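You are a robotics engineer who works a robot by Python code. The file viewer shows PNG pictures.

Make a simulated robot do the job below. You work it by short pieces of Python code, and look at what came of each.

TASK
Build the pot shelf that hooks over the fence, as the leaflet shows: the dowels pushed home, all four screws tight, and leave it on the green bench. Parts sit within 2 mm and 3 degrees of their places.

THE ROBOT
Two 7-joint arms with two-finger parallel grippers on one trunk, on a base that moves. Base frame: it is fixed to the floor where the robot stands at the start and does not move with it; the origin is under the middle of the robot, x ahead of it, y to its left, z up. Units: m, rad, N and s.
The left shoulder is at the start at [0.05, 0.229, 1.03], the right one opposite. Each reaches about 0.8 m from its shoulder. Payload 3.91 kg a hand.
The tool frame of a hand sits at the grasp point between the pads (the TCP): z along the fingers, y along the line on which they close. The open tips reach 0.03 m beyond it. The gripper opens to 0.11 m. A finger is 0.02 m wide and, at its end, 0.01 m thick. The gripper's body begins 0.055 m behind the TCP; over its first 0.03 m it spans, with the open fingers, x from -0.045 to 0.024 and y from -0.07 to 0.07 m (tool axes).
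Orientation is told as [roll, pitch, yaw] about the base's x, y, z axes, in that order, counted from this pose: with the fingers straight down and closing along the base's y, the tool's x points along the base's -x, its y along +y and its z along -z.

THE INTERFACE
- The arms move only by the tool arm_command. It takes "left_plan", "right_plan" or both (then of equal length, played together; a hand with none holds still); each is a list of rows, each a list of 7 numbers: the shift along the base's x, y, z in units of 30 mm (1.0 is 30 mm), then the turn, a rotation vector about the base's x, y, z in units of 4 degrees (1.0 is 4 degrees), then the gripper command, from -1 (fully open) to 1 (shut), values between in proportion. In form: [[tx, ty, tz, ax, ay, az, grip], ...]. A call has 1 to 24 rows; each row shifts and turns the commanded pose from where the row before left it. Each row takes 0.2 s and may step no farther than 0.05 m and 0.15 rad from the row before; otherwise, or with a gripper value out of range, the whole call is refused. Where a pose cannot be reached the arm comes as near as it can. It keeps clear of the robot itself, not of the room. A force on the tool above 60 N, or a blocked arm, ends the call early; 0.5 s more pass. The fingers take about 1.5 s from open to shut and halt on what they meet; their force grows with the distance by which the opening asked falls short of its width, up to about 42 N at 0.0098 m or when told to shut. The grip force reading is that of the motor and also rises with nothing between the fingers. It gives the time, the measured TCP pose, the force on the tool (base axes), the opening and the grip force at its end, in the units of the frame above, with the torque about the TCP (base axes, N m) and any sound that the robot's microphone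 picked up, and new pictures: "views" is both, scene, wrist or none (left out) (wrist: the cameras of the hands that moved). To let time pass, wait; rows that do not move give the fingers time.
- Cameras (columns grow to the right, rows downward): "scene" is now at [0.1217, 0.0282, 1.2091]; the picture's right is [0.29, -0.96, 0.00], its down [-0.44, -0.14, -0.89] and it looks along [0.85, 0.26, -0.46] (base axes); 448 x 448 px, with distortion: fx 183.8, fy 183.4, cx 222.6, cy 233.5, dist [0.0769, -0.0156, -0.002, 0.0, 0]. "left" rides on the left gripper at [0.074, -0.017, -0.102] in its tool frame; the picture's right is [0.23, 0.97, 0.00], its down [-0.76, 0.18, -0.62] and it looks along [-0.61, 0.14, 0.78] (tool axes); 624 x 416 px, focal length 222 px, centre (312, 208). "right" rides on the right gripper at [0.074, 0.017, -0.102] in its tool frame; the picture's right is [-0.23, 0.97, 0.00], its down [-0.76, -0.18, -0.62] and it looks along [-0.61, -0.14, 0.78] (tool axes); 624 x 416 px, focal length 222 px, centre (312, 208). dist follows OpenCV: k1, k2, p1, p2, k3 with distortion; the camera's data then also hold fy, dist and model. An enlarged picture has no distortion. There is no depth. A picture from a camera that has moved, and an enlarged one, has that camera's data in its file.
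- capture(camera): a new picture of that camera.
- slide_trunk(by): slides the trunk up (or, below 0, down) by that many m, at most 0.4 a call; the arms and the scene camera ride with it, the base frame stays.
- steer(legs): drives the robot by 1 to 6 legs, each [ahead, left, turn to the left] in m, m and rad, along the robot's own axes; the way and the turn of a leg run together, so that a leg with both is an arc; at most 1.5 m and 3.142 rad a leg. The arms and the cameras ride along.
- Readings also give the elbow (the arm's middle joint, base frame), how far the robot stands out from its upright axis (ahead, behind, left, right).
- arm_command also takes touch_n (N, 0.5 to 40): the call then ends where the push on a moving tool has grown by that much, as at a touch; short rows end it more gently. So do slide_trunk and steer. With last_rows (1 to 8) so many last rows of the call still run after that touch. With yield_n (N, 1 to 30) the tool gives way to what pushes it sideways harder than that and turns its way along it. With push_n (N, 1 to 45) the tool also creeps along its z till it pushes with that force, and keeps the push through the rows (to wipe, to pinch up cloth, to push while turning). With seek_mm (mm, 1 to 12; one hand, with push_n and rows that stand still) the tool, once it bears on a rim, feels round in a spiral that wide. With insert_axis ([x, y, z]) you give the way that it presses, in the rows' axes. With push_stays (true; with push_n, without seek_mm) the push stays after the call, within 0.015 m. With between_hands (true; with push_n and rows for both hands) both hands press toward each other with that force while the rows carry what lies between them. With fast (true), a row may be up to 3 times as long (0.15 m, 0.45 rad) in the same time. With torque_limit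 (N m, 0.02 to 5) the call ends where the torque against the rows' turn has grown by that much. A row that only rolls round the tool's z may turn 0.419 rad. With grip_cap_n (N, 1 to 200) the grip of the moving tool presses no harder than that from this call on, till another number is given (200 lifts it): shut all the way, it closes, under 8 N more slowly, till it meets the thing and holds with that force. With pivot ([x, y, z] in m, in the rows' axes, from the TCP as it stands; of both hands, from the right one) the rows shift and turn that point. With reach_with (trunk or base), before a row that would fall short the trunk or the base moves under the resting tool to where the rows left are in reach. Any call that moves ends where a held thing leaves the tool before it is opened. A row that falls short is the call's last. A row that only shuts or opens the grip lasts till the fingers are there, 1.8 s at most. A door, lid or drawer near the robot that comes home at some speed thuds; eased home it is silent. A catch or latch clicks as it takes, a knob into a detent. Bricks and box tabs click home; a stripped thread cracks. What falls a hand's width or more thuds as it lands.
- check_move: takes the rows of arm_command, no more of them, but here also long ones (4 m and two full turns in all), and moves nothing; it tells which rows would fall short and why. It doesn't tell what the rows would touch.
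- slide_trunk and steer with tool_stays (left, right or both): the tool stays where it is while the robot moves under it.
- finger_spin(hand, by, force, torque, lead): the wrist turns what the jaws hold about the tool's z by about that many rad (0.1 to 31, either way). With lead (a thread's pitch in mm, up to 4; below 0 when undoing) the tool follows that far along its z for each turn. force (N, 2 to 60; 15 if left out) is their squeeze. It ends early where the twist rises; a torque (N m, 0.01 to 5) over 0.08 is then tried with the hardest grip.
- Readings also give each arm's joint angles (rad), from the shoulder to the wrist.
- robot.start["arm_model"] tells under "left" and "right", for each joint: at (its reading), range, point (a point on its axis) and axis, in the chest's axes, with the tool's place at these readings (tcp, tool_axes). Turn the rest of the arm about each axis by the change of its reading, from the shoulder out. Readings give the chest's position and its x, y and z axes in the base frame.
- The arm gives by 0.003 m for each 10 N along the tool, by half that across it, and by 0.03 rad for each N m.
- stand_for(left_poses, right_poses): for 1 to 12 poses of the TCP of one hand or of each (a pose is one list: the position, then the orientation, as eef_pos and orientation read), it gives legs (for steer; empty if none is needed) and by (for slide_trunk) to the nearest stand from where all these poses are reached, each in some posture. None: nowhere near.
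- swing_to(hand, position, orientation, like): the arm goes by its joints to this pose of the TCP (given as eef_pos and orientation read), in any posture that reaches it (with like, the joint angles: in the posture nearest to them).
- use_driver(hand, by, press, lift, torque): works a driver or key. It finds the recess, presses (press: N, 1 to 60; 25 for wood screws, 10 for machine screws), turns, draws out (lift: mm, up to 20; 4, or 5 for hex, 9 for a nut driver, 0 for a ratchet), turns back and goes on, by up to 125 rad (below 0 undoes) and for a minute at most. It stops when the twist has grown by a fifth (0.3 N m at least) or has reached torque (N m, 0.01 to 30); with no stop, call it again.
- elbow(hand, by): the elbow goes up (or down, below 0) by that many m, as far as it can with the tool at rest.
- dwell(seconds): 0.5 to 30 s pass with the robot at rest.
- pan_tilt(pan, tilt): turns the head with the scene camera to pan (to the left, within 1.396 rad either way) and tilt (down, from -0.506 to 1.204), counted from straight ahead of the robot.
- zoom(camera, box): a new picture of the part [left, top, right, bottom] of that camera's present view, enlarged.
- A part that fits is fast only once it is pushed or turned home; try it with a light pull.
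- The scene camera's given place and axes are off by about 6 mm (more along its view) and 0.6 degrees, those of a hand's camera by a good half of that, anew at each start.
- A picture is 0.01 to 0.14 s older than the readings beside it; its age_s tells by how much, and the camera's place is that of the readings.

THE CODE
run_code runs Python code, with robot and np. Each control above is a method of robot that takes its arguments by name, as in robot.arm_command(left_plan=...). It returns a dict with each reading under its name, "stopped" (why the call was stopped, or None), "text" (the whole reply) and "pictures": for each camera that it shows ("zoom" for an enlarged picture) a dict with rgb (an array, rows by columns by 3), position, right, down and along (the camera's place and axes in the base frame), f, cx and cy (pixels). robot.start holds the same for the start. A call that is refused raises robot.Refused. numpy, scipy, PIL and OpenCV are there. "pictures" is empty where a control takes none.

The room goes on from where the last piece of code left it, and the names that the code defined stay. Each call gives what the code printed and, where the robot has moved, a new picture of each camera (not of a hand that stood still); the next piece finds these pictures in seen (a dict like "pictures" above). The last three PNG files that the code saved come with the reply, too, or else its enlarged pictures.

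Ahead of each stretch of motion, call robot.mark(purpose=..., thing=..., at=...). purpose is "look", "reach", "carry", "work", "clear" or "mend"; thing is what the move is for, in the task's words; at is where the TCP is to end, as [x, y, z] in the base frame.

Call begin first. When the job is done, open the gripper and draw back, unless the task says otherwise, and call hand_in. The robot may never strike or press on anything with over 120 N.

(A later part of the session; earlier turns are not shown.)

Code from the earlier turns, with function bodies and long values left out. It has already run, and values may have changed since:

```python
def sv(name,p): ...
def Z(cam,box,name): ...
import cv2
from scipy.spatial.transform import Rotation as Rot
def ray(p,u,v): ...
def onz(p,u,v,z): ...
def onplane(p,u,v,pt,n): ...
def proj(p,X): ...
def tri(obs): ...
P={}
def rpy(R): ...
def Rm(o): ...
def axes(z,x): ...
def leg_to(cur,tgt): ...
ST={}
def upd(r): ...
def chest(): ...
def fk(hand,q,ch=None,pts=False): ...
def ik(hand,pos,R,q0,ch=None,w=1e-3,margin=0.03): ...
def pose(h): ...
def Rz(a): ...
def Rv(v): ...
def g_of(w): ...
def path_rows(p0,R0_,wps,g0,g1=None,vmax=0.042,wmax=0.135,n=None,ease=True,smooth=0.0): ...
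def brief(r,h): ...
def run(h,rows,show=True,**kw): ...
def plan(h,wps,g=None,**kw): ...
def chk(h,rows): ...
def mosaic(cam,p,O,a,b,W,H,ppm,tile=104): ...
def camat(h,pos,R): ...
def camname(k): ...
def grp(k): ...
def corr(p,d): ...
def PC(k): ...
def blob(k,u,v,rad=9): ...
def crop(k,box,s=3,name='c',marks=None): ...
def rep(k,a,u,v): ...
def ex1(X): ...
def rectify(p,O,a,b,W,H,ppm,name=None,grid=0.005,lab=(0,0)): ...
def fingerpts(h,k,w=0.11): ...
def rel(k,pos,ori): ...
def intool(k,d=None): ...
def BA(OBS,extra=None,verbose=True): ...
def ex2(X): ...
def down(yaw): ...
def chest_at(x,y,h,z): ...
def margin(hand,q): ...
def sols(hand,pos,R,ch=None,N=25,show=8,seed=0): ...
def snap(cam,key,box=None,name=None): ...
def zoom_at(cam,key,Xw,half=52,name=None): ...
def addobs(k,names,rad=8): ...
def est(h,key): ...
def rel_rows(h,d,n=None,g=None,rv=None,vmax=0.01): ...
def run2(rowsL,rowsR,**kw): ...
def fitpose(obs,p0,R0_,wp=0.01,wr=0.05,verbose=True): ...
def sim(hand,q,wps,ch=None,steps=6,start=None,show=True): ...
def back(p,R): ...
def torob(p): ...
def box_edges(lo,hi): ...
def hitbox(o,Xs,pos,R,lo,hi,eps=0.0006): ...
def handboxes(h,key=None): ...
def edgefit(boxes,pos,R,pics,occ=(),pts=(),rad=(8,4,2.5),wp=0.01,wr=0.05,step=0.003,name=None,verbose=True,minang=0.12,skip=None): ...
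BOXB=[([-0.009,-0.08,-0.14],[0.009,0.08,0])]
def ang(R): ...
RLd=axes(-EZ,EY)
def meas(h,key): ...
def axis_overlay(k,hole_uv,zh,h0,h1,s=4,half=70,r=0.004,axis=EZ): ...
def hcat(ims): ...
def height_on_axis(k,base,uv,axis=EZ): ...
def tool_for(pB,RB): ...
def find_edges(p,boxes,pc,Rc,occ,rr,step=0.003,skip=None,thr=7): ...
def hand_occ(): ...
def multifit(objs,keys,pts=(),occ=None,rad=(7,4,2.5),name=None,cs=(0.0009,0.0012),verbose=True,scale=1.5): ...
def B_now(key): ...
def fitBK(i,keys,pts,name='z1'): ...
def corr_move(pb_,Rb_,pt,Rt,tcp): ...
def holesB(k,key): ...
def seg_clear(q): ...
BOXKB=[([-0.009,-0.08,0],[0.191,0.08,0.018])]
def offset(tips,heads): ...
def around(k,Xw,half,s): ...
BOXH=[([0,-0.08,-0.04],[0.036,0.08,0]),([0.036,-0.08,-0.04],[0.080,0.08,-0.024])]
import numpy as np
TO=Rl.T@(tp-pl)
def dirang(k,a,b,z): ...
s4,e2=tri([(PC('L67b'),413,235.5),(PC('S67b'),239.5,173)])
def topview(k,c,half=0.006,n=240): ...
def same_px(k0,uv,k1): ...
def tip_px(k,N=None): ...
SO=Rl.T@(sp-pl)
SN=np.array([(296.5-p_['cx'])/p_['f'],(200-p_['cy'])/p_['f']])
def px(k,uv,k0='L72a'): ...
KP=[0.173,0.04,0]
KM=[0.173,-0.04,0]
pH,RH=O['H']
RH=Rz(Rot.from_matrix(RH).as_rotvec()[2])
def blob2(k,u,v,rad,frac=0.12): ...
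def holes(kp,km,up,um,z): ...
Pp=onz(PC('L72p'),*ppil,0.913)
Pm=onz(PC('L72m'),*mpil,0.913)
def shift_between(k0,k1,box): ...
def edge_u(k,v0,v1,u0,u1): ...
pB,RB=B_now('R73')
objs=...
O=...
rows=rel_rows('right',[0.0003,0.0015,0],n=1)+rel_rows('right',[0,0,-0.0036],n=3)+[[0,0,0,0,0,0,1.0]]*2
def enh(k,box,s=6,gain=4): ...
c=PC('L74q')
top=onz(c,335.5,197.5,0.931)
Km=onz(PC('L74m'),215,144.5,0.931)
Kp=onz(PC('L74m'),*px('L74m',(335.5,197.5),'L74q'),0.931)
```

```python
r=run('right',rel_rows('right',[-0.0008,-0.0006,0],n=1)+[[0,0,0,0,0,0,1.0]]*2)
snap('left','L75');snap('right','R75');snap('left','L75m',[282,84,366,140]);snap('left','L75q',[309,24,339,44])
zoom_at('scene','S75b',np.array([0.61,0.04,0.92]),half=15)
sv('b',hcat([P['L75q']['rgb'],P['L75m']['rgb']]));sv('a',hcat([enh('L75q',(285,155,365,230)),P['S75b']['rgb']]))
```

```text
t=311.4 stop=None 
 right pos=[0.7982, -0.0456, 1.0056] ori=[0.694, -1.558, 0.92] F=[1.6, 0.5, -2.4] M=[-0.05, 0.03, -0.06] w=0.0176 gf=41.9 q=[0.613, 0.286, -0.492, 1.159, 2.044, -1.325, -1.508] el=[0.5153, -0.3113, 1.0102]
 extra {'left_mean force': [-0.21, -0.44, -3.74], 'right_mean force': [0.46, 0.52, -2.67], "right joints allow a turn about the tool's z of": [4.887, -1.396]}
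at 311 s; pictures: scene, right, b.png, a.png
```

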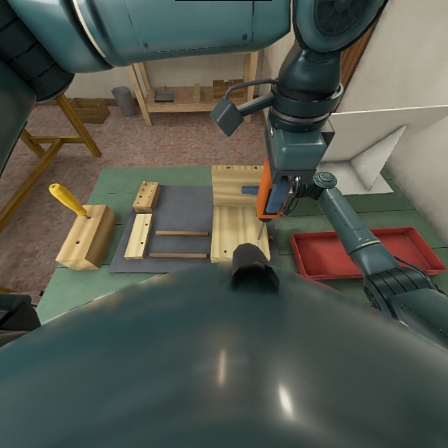

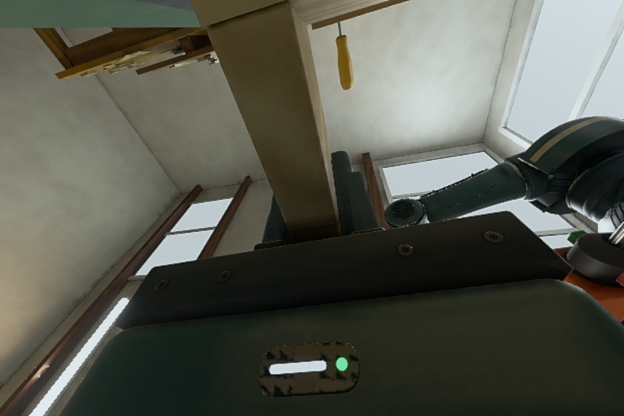

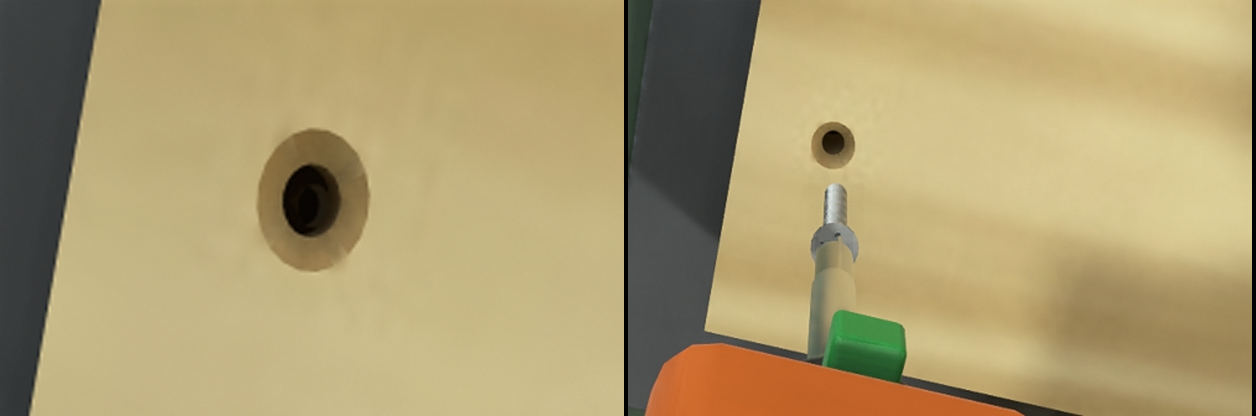

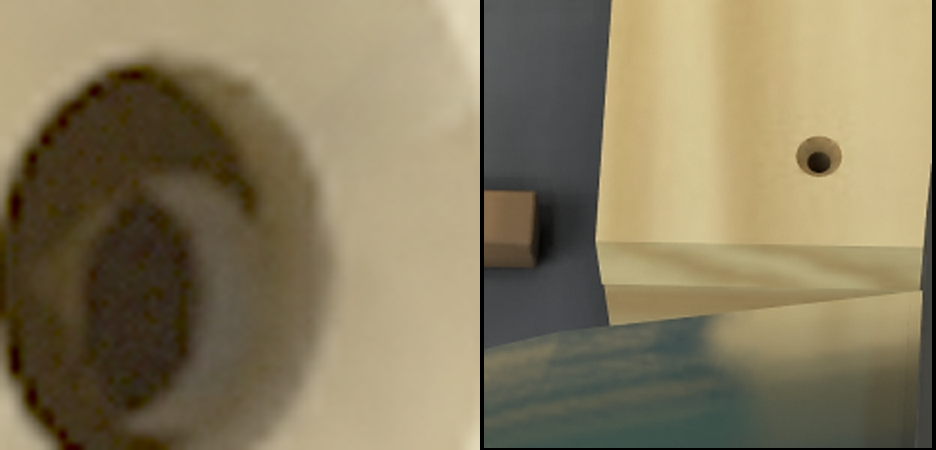

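```python
def screw_off(k,hole_uv,zh,SOz):
    pe,Re=est('left',k);c=P[k]
    o,dv=ray(c,*tip_px(k,SN));t=(SOz-(o-pe)@Re[:,2])/(dv@Re[:,2]);tip=o+dv*t
    h=onz(c,*hole_uv,zh);print('tip',tip,'hole',h,'d mm',((h-tip)*1000).round(2),'tool z',Re[:,2].round(4));return h-tip
hv=blob2('L75m',204.5,145,25);print(hv,tip_px('L75m',SN))
d=screw_off('L75m',hv[:2],0.9305,SO[2])
robot.mark(purpose='carry',thing='third screw',at=[float(x) for x in pose('left')[0]+d+[0,0,-0.02]])
r=run('left',rel_rows('left',[d[0],d[1],d[2]+0.005],n=3)+[[0,0,0,0,0,0,1.0]])
snap('left','L76m',[292,92,334,120],name='a');zoom_at('scene','S76b',np.array([0.626,-0.058,0.95]),half=15,name='b')
print(tip_px('L76m',SN))
```

```text
(204.45176315307617, 144.92560195922852, 45.115665435791016, 48.204402923583984) (np.float64(208.27531670514048), np.float64(189.40155959686945))
tip [ 0.6245 -0.0627  0.9584] hole [ 0.6235 -0.0622  0.9305] d mm [ -0.99   0.49 -27.9 ] tool z [ 0.0039  0.0037 -1.    ]
t=312.3 stop=None 
 left pos=[0.6239, -0.0574, 1.1428] ori=[0.004, 0.006, -1.528] F=[-0.5, -1.2, -3.0] M=[-0.01, 0.02, 0.02] w=0.0419 gf=42.1 q=[1.778, 0.12, -1.489, 1.784, 1.791, -1.635, 0.169] el=[0.64, 0.238, 1.3108]
 extra {"left joints allow a turn about the tool's z of": [3.142, -3.491]}
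(np.float64(267.84974663588764), np.float64(259.9587523225043))
at 312 s; pictures: scene, left, a.png, b.png
```

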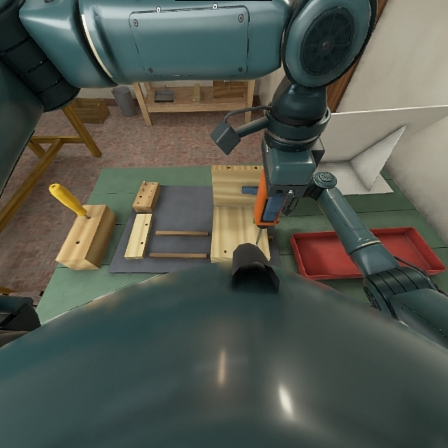

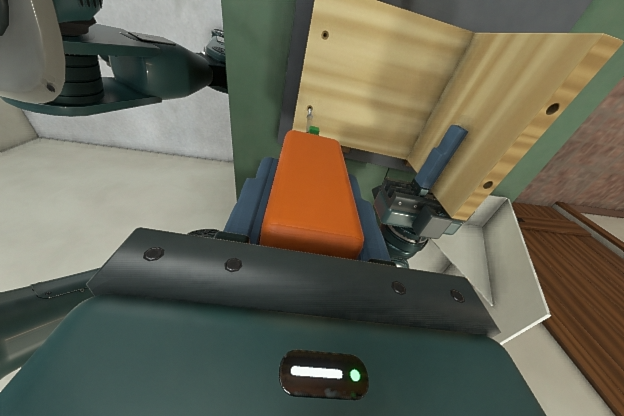

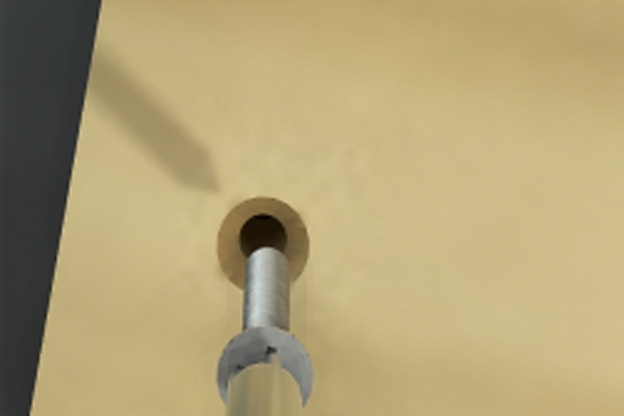

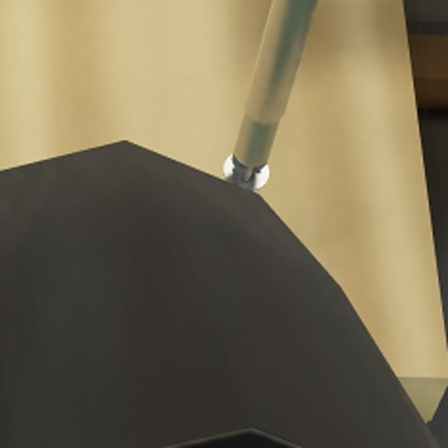

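```python
d=screw_off('L76m',(263.5,245.5),0.9305,SO[2])
z0=meas('left','L76m')[0][2]+d[2]
rows=rel_rows('left',[d[0],d[1],-0.002],n=1)+rel_rows('left',[0,0,d[2]+0.002-0.026],n=10)
r=run('left',rows,touch_n=4)
snap('left','L77m',[292,92,334,120],name='a');snap('left','L77')
print('depth',z0-meas('left','L77m')[0][2])
```

```text
tip [ 0.6239 -0.061   0.9367] hole [ 0.6236 -0.0614  0.9305] d mm [-0.28 -0.47 -6.24] tool z [ 0.0057  0.0062 -1.    ]
t=315.0 stop=stopped in row 11 (left hand): the force on the tool changed by as much as was asked; the commanded pose now lies on the row's line, as far along as the tool got 
 left pos=[0.6235, -0.0592, 1.118] ori=[0.001, 0.002, -1.526] F=[-0.6, -0.4, -2.4] M=[-0.16, 0.0, -0.01] w=0.0419 gf=42.2 q=[1.735, 0.126, -1.525, 1.808, 1.742, -1.599, 0.182] el=[0.6437, 0.2426, 1.2977]
 extra {"left joints allow a turn about the tool's z of": [3.142, -3.491], 'stopped in row 11 (left hand)': "the force on the tool changed by as much as was asked; the commanded pose now lies on the row's line, as far along as the tool got"}
depth 0.019503034439681377
at 315 s; pictures: scene, right, left, a.png
```

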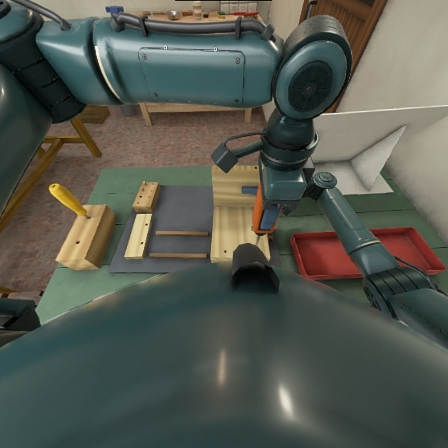

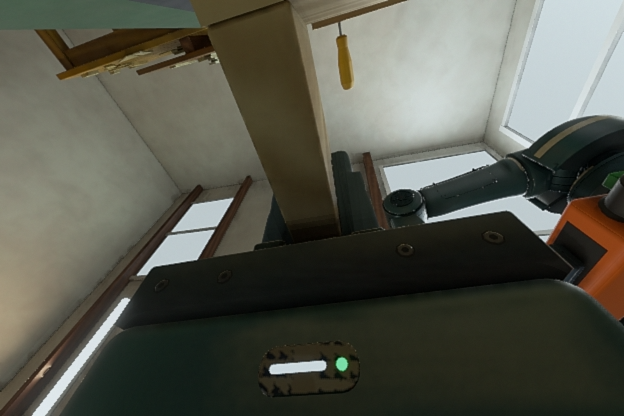

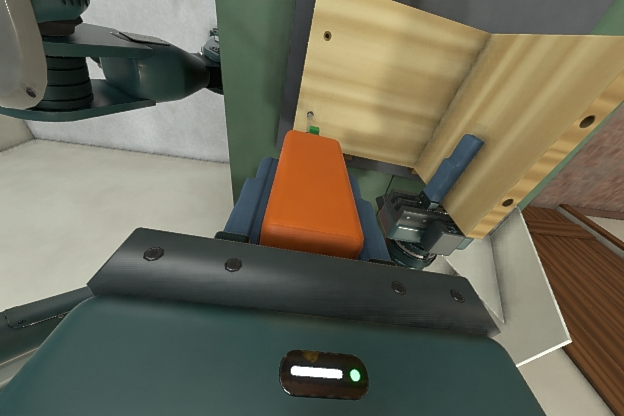

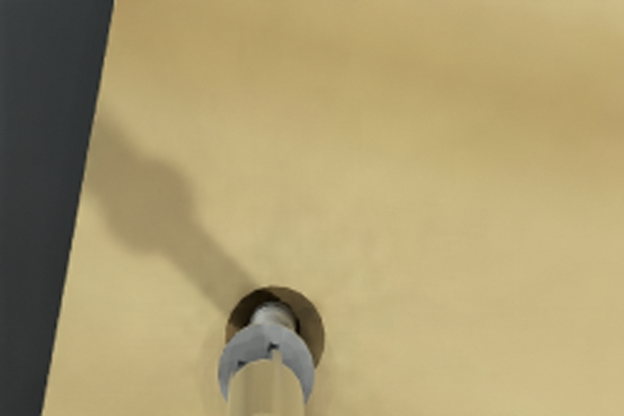

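```python
robot.mark(purpose='work',thing='third screw',at=[0.6235,-0.0592,1.1025])
r=run('left',[[0,0,0,0,0,0,1.0]]*16,push_n=28)
print(r['text'][-900:])
snap('left','L78m',[292,98,334,126]);snap('left','L78')
zoom_at('left','L78q',np.array([0.6225,0.021,0.9305]),half=15);zoom_at('scene','S78b',np.array([0.61,0.04,0.92]),half=15,name='b')
sv('a',hcat([P['L78m']['rgb'],enh('L78q',(0,0,624,416),1)]))
```

```text
t=318.6 stop=None 
 left pos=[0.6246, -0.0587, 1.1051] ori=[0.012, -0.006, -1.513] F=[0.4, 0.4, 19.8] M=[-0.04, -0.11, 0.35] w=0.0419 gf=41.8 q=[1.714, 0.126, -1.543, 1.82, 1.705, -1.58, 0.202] el=[0.6455, 0.2439, 1.2901]
 extra {'left_mean force': [0.45, 0.1, 19.36], 'right_mean force': [2.38, -0.4, -3.56], "left joints allow a turn about the tool's z of": [3.142, -2.793]}
, 0.1, 19.36]
left_moment: [-0.04, -0.11, 0.35]
left_width: 0.0419
left_finger_force: 41.8
left_joint angles: [1.714, 0.126, -1.543, 1.82, 1.705, -1.58, 0.202]
left_elbow: [0.6455, 0.2439, 1.2901]
right_eef_pos: [0.7982, -0.0458, 1.006]
right_orientation: [0.791, -1.56, 0.828]
right_wrist_force: [2.8, -1.3, -3.6]
right_mean force: [2.38, -0.4, -3.56]
right_moment: [-0.1, -0.33, 0.21]
right_width: 0.0176
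right_finger_force: 42.2
right_joint angles: [0.616, 0.284, -0.492, 1.152, 2.046, -1.33, -1.511]
right_elbow: [0.518, -0.3119, 1.0108]
left joints allow a turn about the tool's z of: [3.142, -2.793]
trunk travel left (down, up): [-0.465, 0.038]
robot x, y, heading: [0.2843, -0.0023, -0.021]
stands out: [0.578, 0.295, 0.299, 0.375]
chest position: [0.2839, -0.0, 1.2454]
chest axes: [[0.9998, -0.0181, 0.0005], [0.0181, 0.9998, -0.0002], [-0.0004, 0.0002, 1.0]]
head pan, tilt: [0.099, 1.002]
at 320 s; pictures: scene, right, left, b.png, a.png
```

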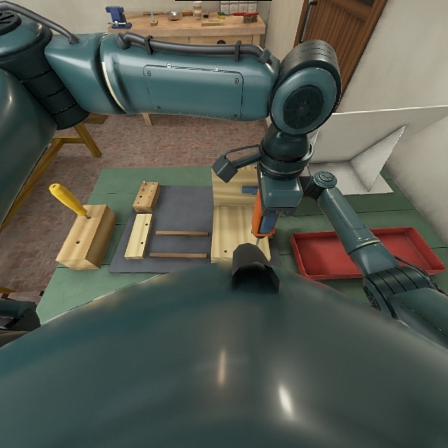

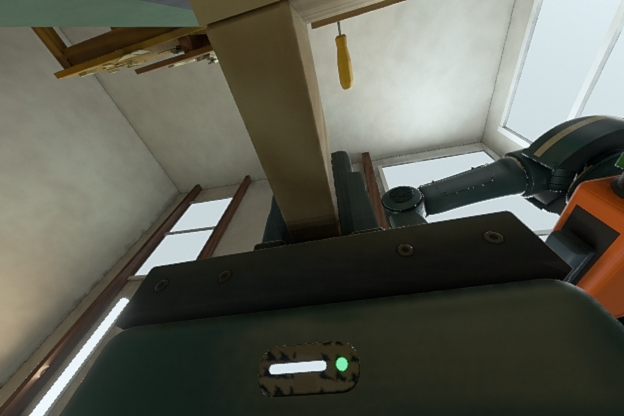

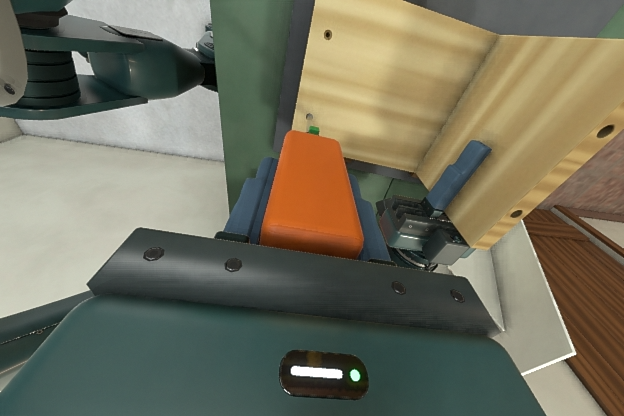

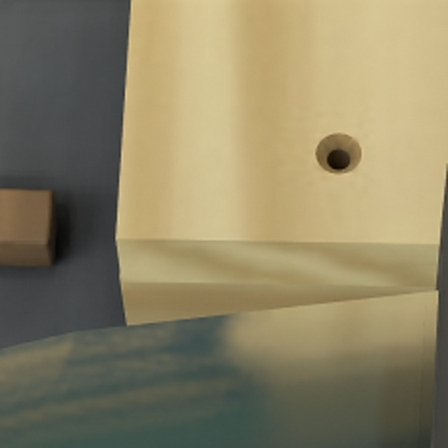

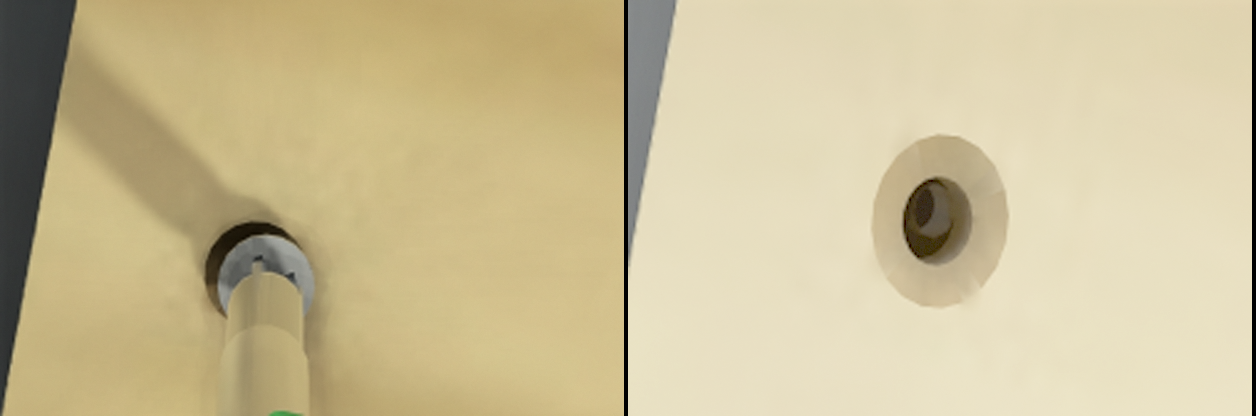

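```python
r=run('left',[[0,0,0,0,0,0,1.0]]*14,push_n=28)
snap('left','L79m',[292,98,334,126]);snap('left','L79')
zoom_at('left','L79q',np.array([0.6225,0.021,0.9305]),half=15);zoom_at('scene','S79b',np.array([0.61,0.04,0.92]),half=15,name='b')
sv('a',hcat([P['L79m']['rgb'],enh('L79q',(0,0,624,416),1)]));print(r['right_moment'],r['right_wrist_force'])
```

```text
t=324.2 stop=None 
 left pos=[0.6236, -0.0592, 1.1014] ori=[0.014, -0.001, -1.505] F=[-0.5, 0.1, 25.6] M=[0.08, -0.03, 0.66] w=0.0419 gf=42.7 q=[1.705, 0.124, -1.552, 1.82, 1.696, -1.574, 0.209] el=[0.6478, 0.24, 1.2877]
 extra {'left_mean force': [-0.29, 0.48, 23.52], 'right_mean force': [3.58, -0.74, -2.46], "left joints allow a turn about the tool's z of": [3.142, -2.793]}
[0.12, -0.37, 0.25] [3.6, -2.1, -1.1]
at 325 s; pictures: scene, right, b.png, a.png
```

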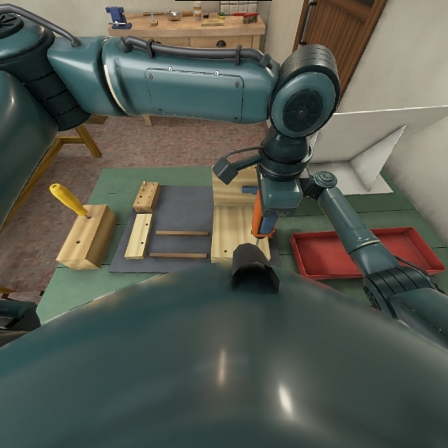

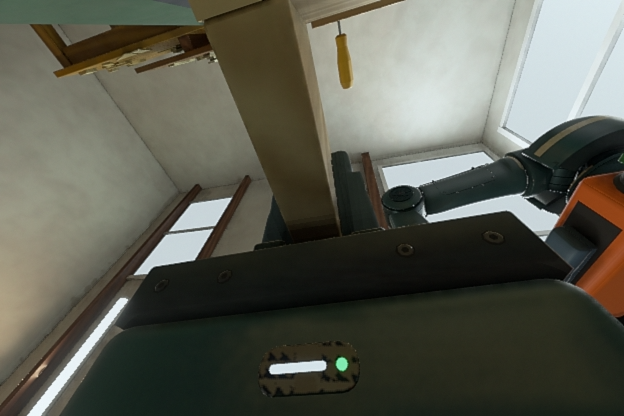

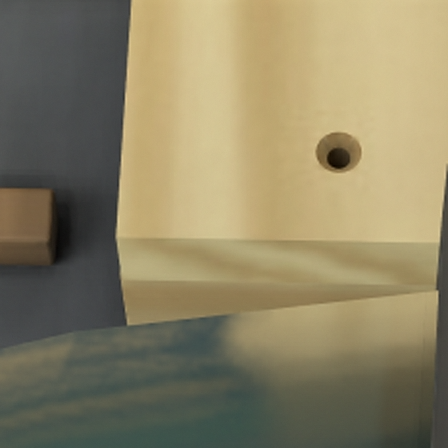

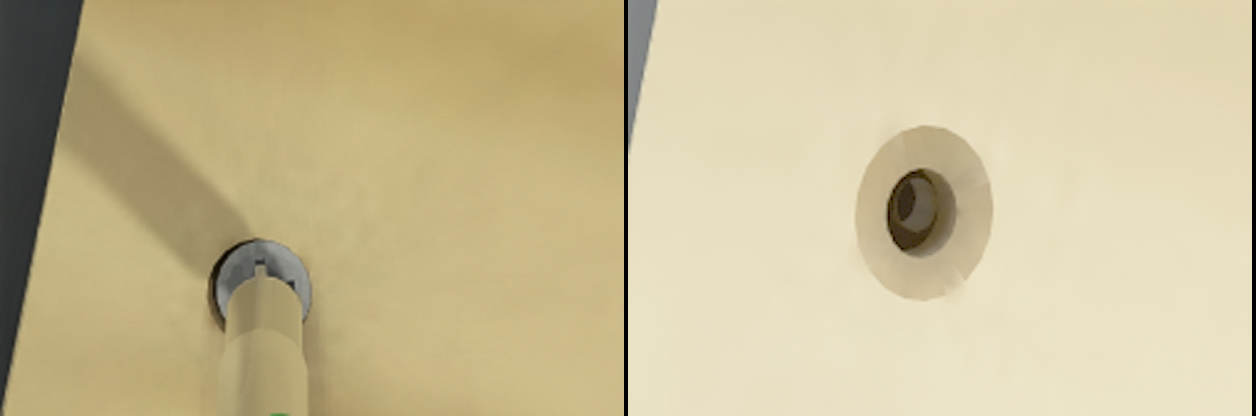

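```python
r=run('left',[[0,0,0,0,0,0,1.0]]*5,push_n=28)
snap('left','L80m',[292,98,334,126]);snap('left','L80')
sv('a',hcat([crop('L79m',(200,225,330,355),4,None),crop('L80m',(200,225,330,355),4,None)]))
```

```text
t=325.7 stop=None 
 left pos=[0.6236, -0.0592, 1.1013] ori=[0.014, -0.003, -1.504] F=[1.0, -0.2, 25.5] M=[0.07, -0.06, 0.47] w=0.0419 gf=41.9 q=[1.705, 0.124, -1.552, 1.82, 1.696, -1.573, 0.213] el=[0.6478, 0.24, 1.2877]
 extra {'left_mean force': [-0.1, 0.57, 24.74], 'right_mean force': [3.51, -0.73, -0.99], "left joints allow a turn about the tool's z of": [3.142, -2.793]}
at 326 s; pictures: scene, right, a.png
```

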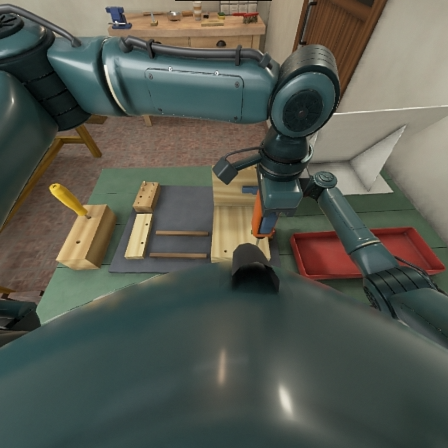

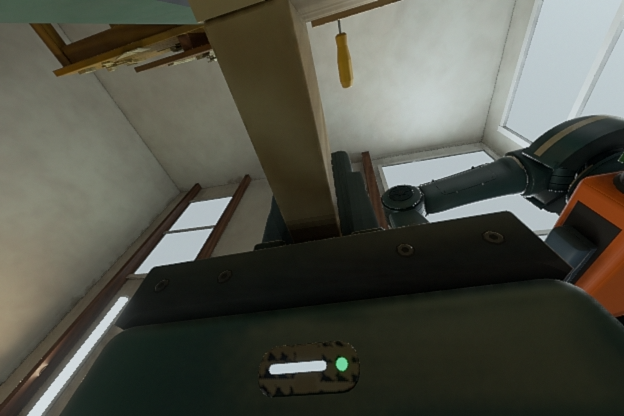

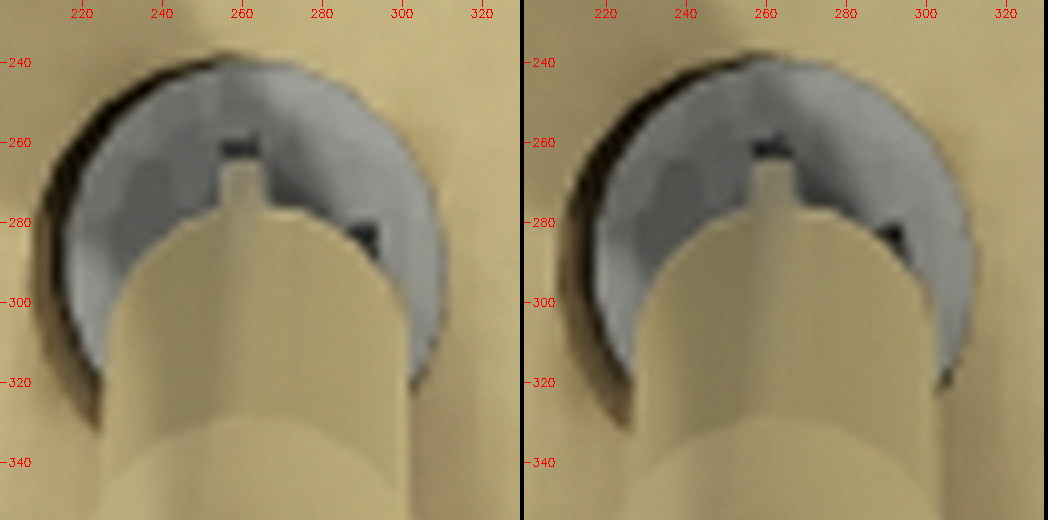

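```python
robot.mark(purpose='clear',thing='third screw',at=[0.6235,-0.059,1.135])
r=run('left',rel_rows('left',[0,0,0.018],n=2)+rel_rows('left',[0,0,0.028],n=2))
snap('left','L81');snap('right','R81')
snap('left','L81c',[301,110,319,122]);snap('left','L81m',[292,88,334,116])
pl,Rl=meas('left','L81')
zoom_at('scene','S81a',pl+Rl@TO,half=12)
sv('a',hcat([P['L81c']['rgb'],P['L81m']['rgb']]));sv('b',P['S81a']);print(tip_px('L81c'))
```

```text
t=328.2 stop=None 
 left pos=[0.6227, -0.0574, 1.1341] ori=[0.003, 0.005, -1.527] F=[-0.7, -0.2, -3.3] M=[0.02, 0.02, 0.0] w=0.0419 gf=41.7 q=[1.751, 0.126, -1.489, 1.799, 1.765, -1.635, 0.18] el=[0.6413, 0.239, 1.3024]
 extra {"left joints allow a turn about the tool's z of": [3.142, -3.491]}
(np.float64(312.0), np.float64(211.0))
at 328 s; pictures: scene, right, left, a.png, b.png
```

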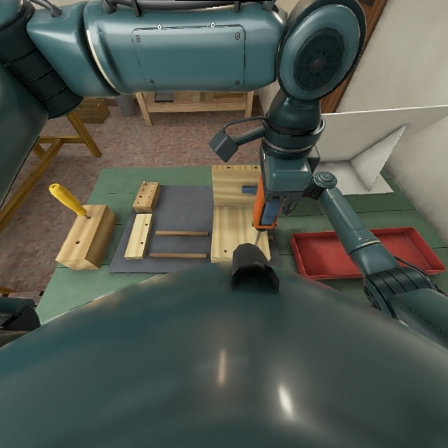

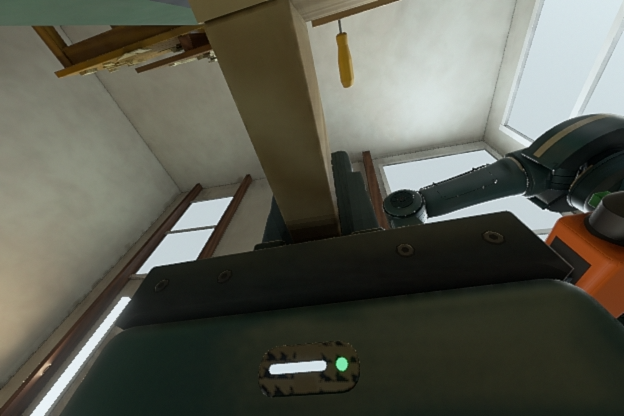

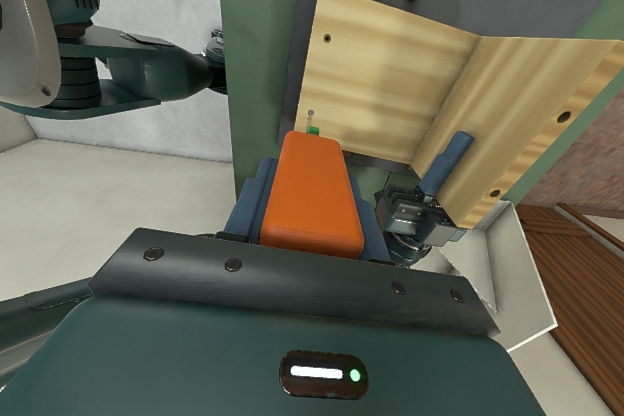

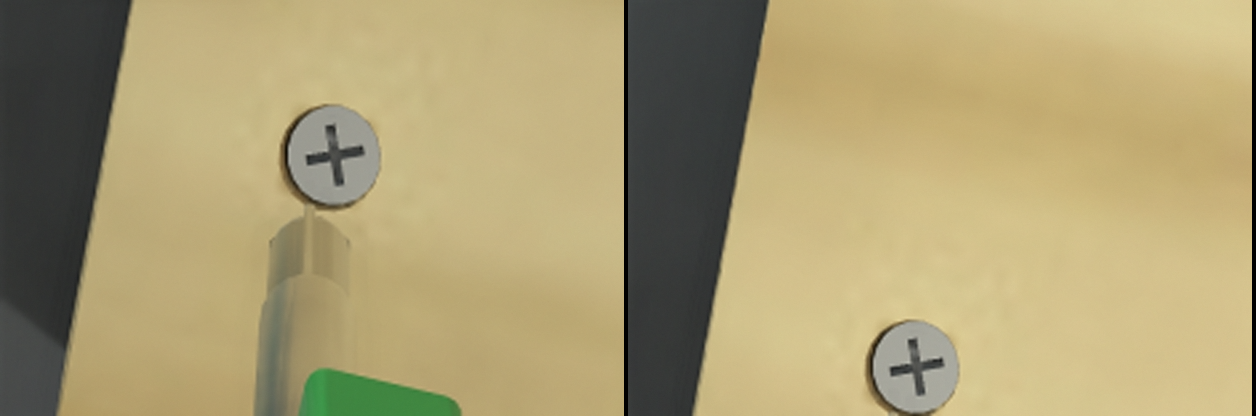

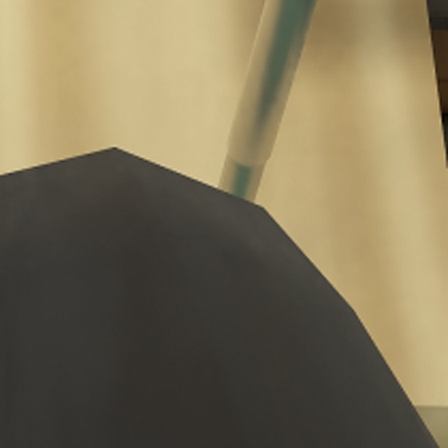

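```python
TN=np.array([(310.5-P['L81c']['cx'])/P['L81c']['f'],(215-P['L81c']['cy'])/P['L81c']['f']]);TO=np.array([-0.0001,-0.0002,0.1737])
R4=Rz(np.radians(-17))@RLd
t4=np.array([0.8938,0.3046,0.9117])+[0,0,0.009]-R4@TO
robot.mark(purpose='reach',thing='fourth screw',at=[float(x) for x in t4])
wL=[(np.array([0.645,0.06,1.145]),RLd),(np.array([0.72,0.19,1.14]),Rz(-0.1)@RLd),(t4+[-0.02,-0.012,0.03],R4),(t4+[0,0,0.008],R4),(t4,R4)]
q=sim('left',np.array(ST['left_joint angles']),wL)
r=run('left',plan('left',wL,vmax=0.034))
zoom_at('left','L82a',s4+[0,0,0.003],half=18);zoom_at('scene','S82a',s4+[0,0,0.003],half=9)
sv('a',hcat([P['L82a']['rgb'],P['S82a']['rgb'][:416]]));print(tip_px('L82a'))
```

```text
[0.645 0.06  1.145] [ 1.74  0.51 -1.46  2.01  1.79 -1.68  0.02] m 0.32 err 0.0 el [0.617 0.357 1.297]
[0.72 0.19 1.14] [ 1.7   0.84 -1.46  1.88  1.72 -1.74 -0.54] m 0.27 err 0.0 el [0.563 0.441 1.278]
[0.874 0.293 1.124] [ 1.67  0.67 -1.52  1.08  1.59 -1.71 -1.38] m 0.27 err 0.0 el [0.596 0.4   1.273]
[0.894 0.305 1.102] [ 1.64  0.61 -1.53  0.94  1.57 -1.66 -1.48] m 0.31 err 0.0 el [0.606 0.386 1.264]
[0.894 0.305 1.094] [ 1.62  0.62 -1.53  0.94  1.57 -1.65 -1.48] m 0.34 err 0.0 el [0.606 0.386 1.261]
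t=332.1 stop=None 
 left pos=[0.8928, 0.3024, 1.0942] ori=[-0.003, -0.005, -1.819] F=[0.9, -0.5, -3.4] M=[-0.06, -0.01, -0.03] w=0.0419 gf=41.7 q=[1.616, 0.614, -1.511, 0.946, 1.553, -1.665, -1.468] el=[0.6025, 0.3868, 1.2592]
 extra {"left joints allow a turn about the tool's z of": [1.396, -4.363]}
(np.float64(294.5), np.float64(263.0))
at 332 s; pictures: scene, right, left, a.png
```

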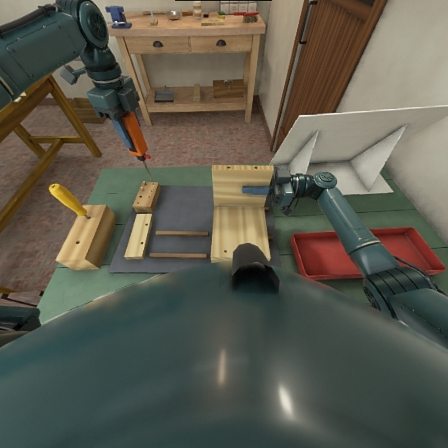

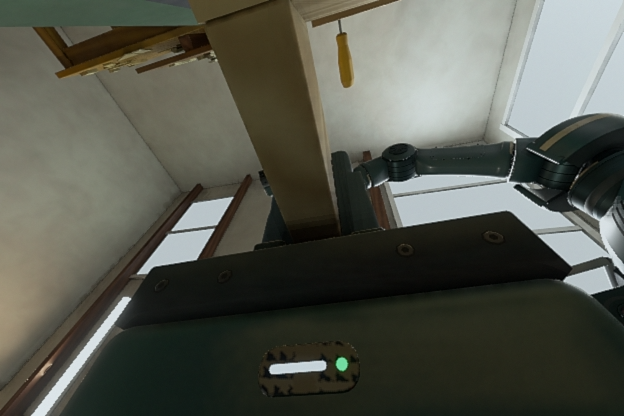

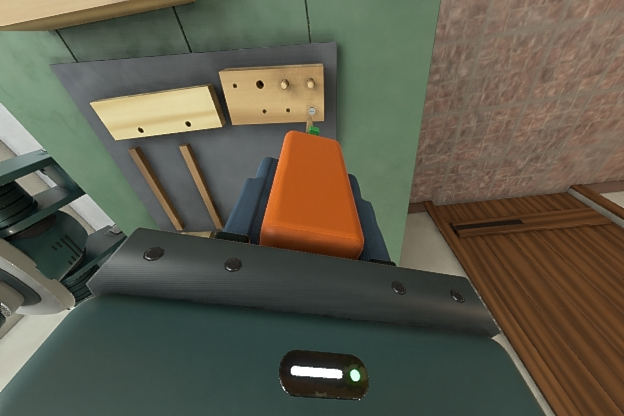

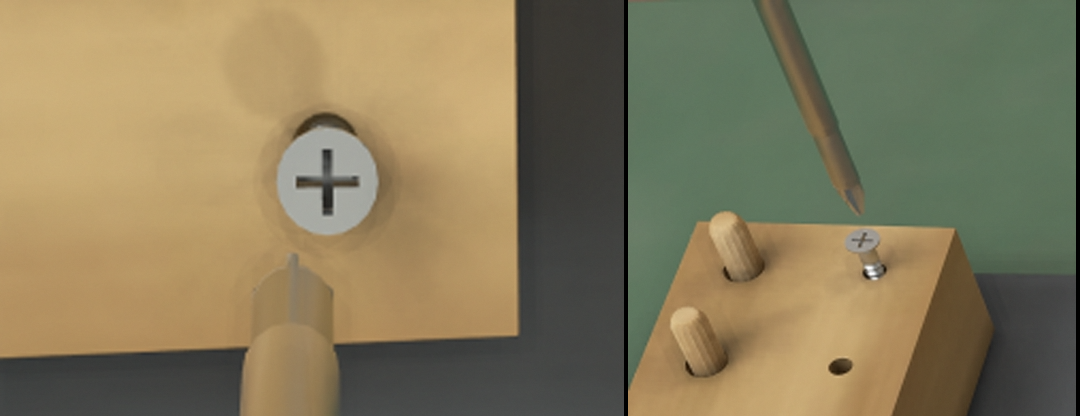

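```python
d,a,b=offset([('L82a',*tip_px('L82a')),('S82a',231,215)],[('L82a',327.5,181.5),('S82a',234.5,240.5)])
rows=rel_rows('left',[d[0],d[1],-0.003],n=2)+[[0,0,0,0,0,0,1.0]]
r=run('left',rows)
zoom_at('left','L83a',s4+[0,0,0.003],half=18);zoom_at('scene','S83a',s4+[0,0,0.003],half=9)
sv('a',hcat([P['L83a']['rgb'],P['S83a']['rgb'][:416]]));print(tip_px('L83a'))
```

```text
tip [0.8918 0.3018 0.9211] [0.0002, 0.0002] target [0.8943 0.305  0.9114] [0.0002, 0.0002] target-tip mm [ 2.5   3.13 -9.69]
t=332.8 stop=None 
 left pos=[0.8967, 0.3059, 1.0927] ori=[-0.003, -0.005, -1.819] F=[0.0, -0.1, -3.8] M=[-0.02, 0.01, 0.01] w=0.0419 gf=41.9 q=[1.611, 0.607, -1.511, 0.916, 1.55, -1.66, -1.491] el=[0.6067, 0.3836, 1.2563]
 extra {"left joints allow a turn about the tool's z of": [1.396, -4.363]}
(np.float64(326.5), np.float64(215.0))
at 333 s; pictures: scene, left, a.png
```

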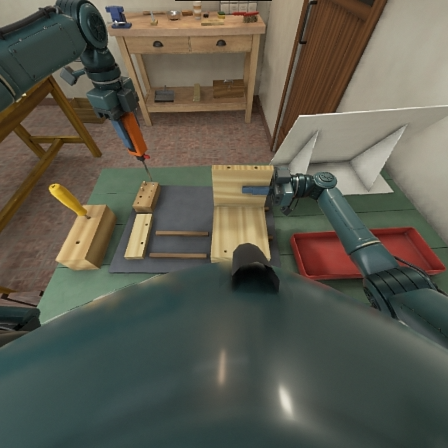

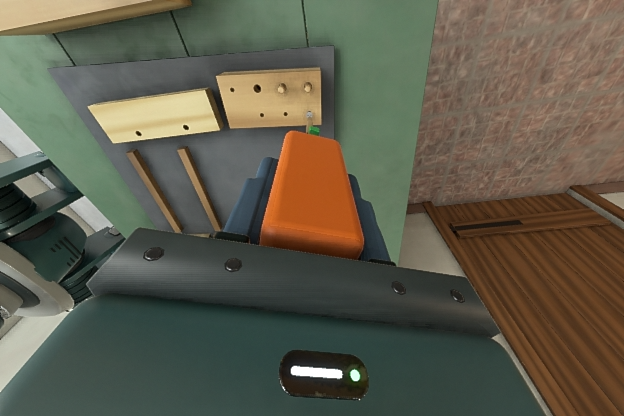

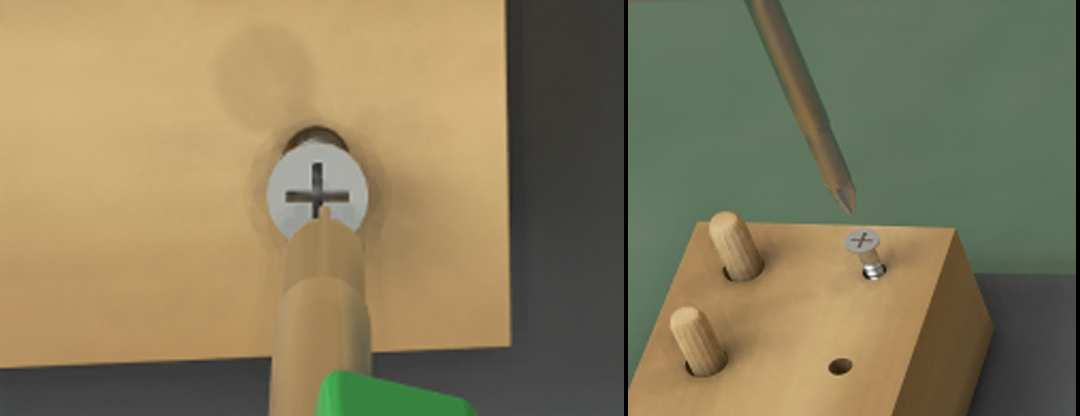

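```python
d,a,b=offset([('L83a',*tip_px('L83a')),('S83a',222.5,213.5)],[('L83a',317.5,196.5),('S83a',234.5,240.5)])
rows=rel_rows('left',[d[0]*0.7,d[1]*0.7,-0.002],n=1)+rel_rows('left',[0,0,d[2]+0.002-0.006],n=6)
r=run('left',rows,touch_n=3.5)
zoom_at('left','L84a',s4+[0,0,0.003],half=18);zoom_at('scene','S84a',s4+[0,0,0.003],half=9)
sv('a',hcat([P['L84a']['rgb'],P['S84a']['rgb'][:416]]));print(tip_px('L84a'))
```

```text
tip [0.8951 0.3051 0.9187] [0.0003, 0.0003] target [0.8943 0.3044 0.9117] [0.0003, 0.0003] target-tip mm [-0.8  -0.65 -7.  ]
t=334.9 stop=stopped in row 7 (left hand): the force on the tool changed by as much as was asked; the commanded pose now lies on the row's line, as far along as the tool got 
 left pos=[0.8957, 0.3069, 1.0828] ori=[-0.005, -0.007, -1.819] F=[-1.0, 0.1, -2.3] M=[-0.02, 0.03, 0.0] w=0.0419 gf=42.1 q=[1.592, 0.607, -1.508, 0.913, 1.543, -1.646, -1.494] el=[0.605, 0.3853, 1.2526]
 extra {"left joints allow a turn about the tool's z of": [1.396, -4.363], 'stopped in row 7 (left hand)': "the force on the tool changed by as much as was asked; the commanded pose now lies on the row's line, as far along as the tool got"}
(np.float64(342.5), np.float64(151.0))
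at 335 s; pictures: scene, left, a.png
```

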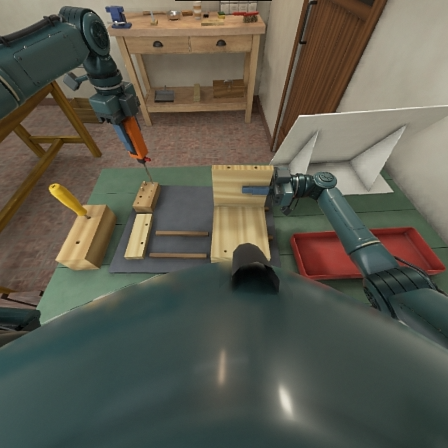

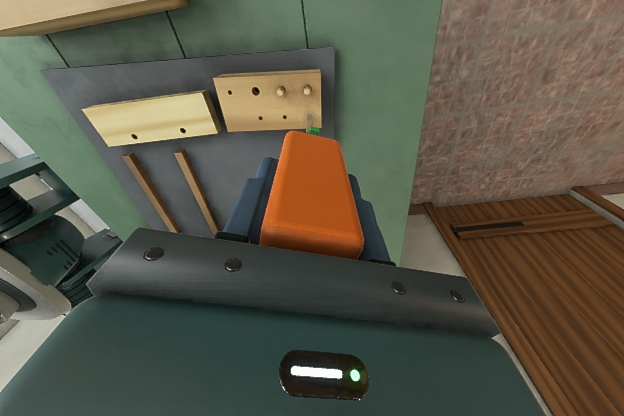

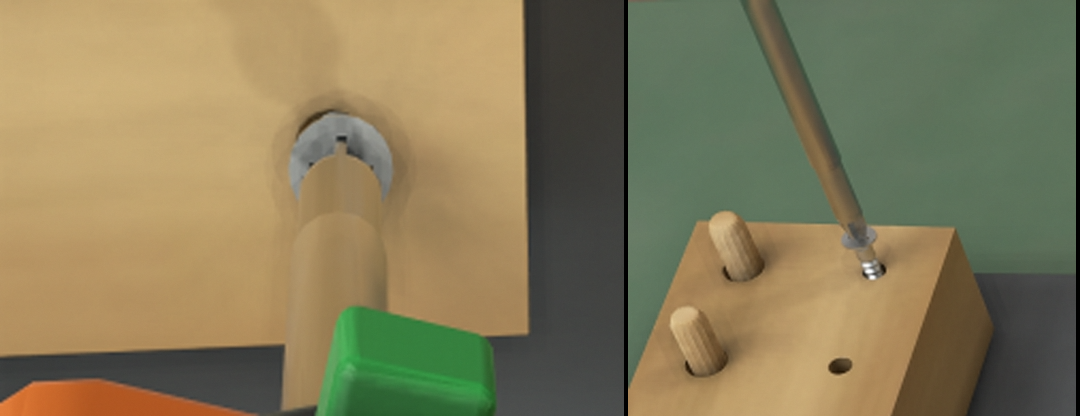

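```python
robot.mark(purpose='carry',thing='fourth screw',at=[0.622,0.021,1.145])
r=run('left',rel_rows('left',[0,0,0.012],n=2)+rel_rows('left',[0,0,0.034],n=3))
pl,Rl=pose('left');st_=pl+Rl@[0,0,0.2]
zoom_at('left','L85a',st_,half=18);zoom_at('scene','S85a',st_,half=14)
sv('a',hcat([P['L85a']['rgb'],P['S85a']['rgb'][:416]]));print(tip_px('L85a',SN))
```

```text
t=336.2 stop=None 
 left pos=[0.8961, 0.3068, 1.1284] ori=[-0.003, -0.005, -1.819] F=[0.0, -0.1, -3.4] M=[0.03, 0.04, 0.04] w=0.0419 gf=42.2 q=[1.663, 0.592, -1.48, 0.883, 1.543, -1.733, -1.508] el=[0.6056, 0.3795, 1.2729]
 extra {"left joints allow a turn about the tool's z of": [1.396, -4.538]}
(np.float64(312.5), np.float64(168.0))
at 336 s; pictures: scene, left, a.png
```

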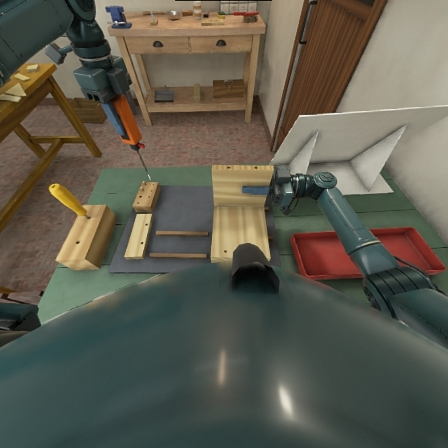

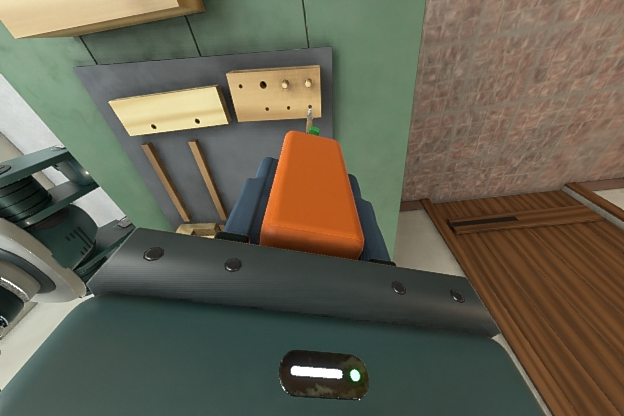

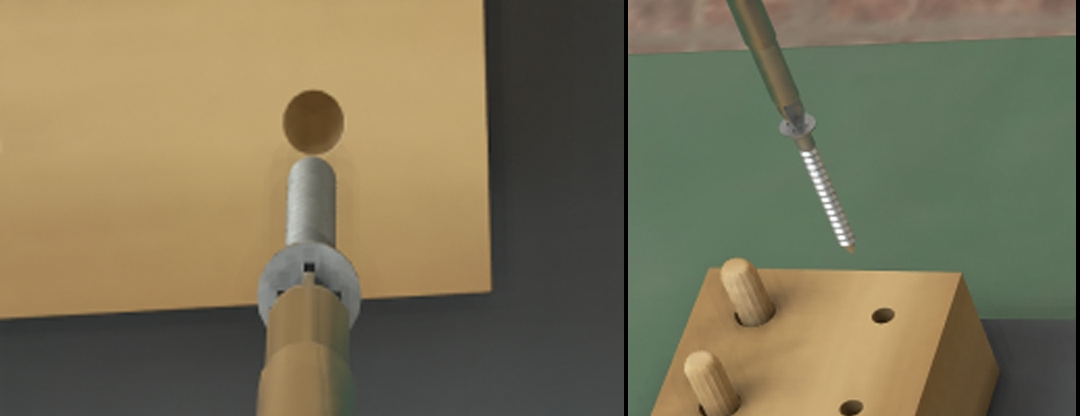

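```python
pl,Rl=meas('left','L85a')
sp,e=tri([(PC('L85a'),312.5,170),(PC('S85a'),224,251.5)]);SO=Rl.T@(sp-pl);print(sp,e,SO)
p_=P['L85a'];SN=np.array([(312.5-p_['cx'])/p_['f'],(170-p_['cy'])/p_['f']])
zoom_at('scene','S85b',np.array([0.61,0.04,0.92]),half=15)
hK,e=tri([(PC('L81'),*blob('L81',327,38,5)),(PC('S79b'),338.5,152)]);print(hK,e)
th4=np.array([0.6222,0.0215,0.9305+0.010])-RLd@SO
wL=[(np.array([0.86,0.285,1.155]),R4),(np.array([0.70,0.17,1.165]),Rz(-0.08)@RLd),(th4+[0.008,0.02,0.016],RLd),(th4+[0,0,0.006],RLd),(th4,RLd)]
r=run('left',plan('left',wL,vmax=0.03))
snap('left','L86m',[292,92,334,120]);zoom_at('scene','S86a',np.array([0.622,0.0215,0.94]),half=12)
sv('a',hcat([P['L86m']['rgb'],P['S86a']['rgb'][:416]]));print(tip_px('L86m',SN))
```

```text
[0.8948 0.3071 0.9214] [0.0001, 0.0001] [-0.0002 -0.0003  0.2069]
[0.6231 0.02   0.9266] [0.0004, 0.0004]
t=340.0 stop=None 
 left pos=[0.6213, 0.0205, 1.1487] ori=[-0.001, -0.001, -1.519] F=[-0.1, 1.4, -3.3] M=[-0.03, 0.01, 0.02] w=0.0419 gf=41.5 q=[1.752, 0.384, -1.44, 2.004, 1.806, -1.677, 0.14] el=[0.63, 0.3207, 1.301]
 extra {"left joints allow a turn about the tool's z of": [3.142, -3.665]}
(np.float64(267.84974663588764), np.float64(261.81591126625744))
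at 340 s; pictures: scene, left, a.png
```

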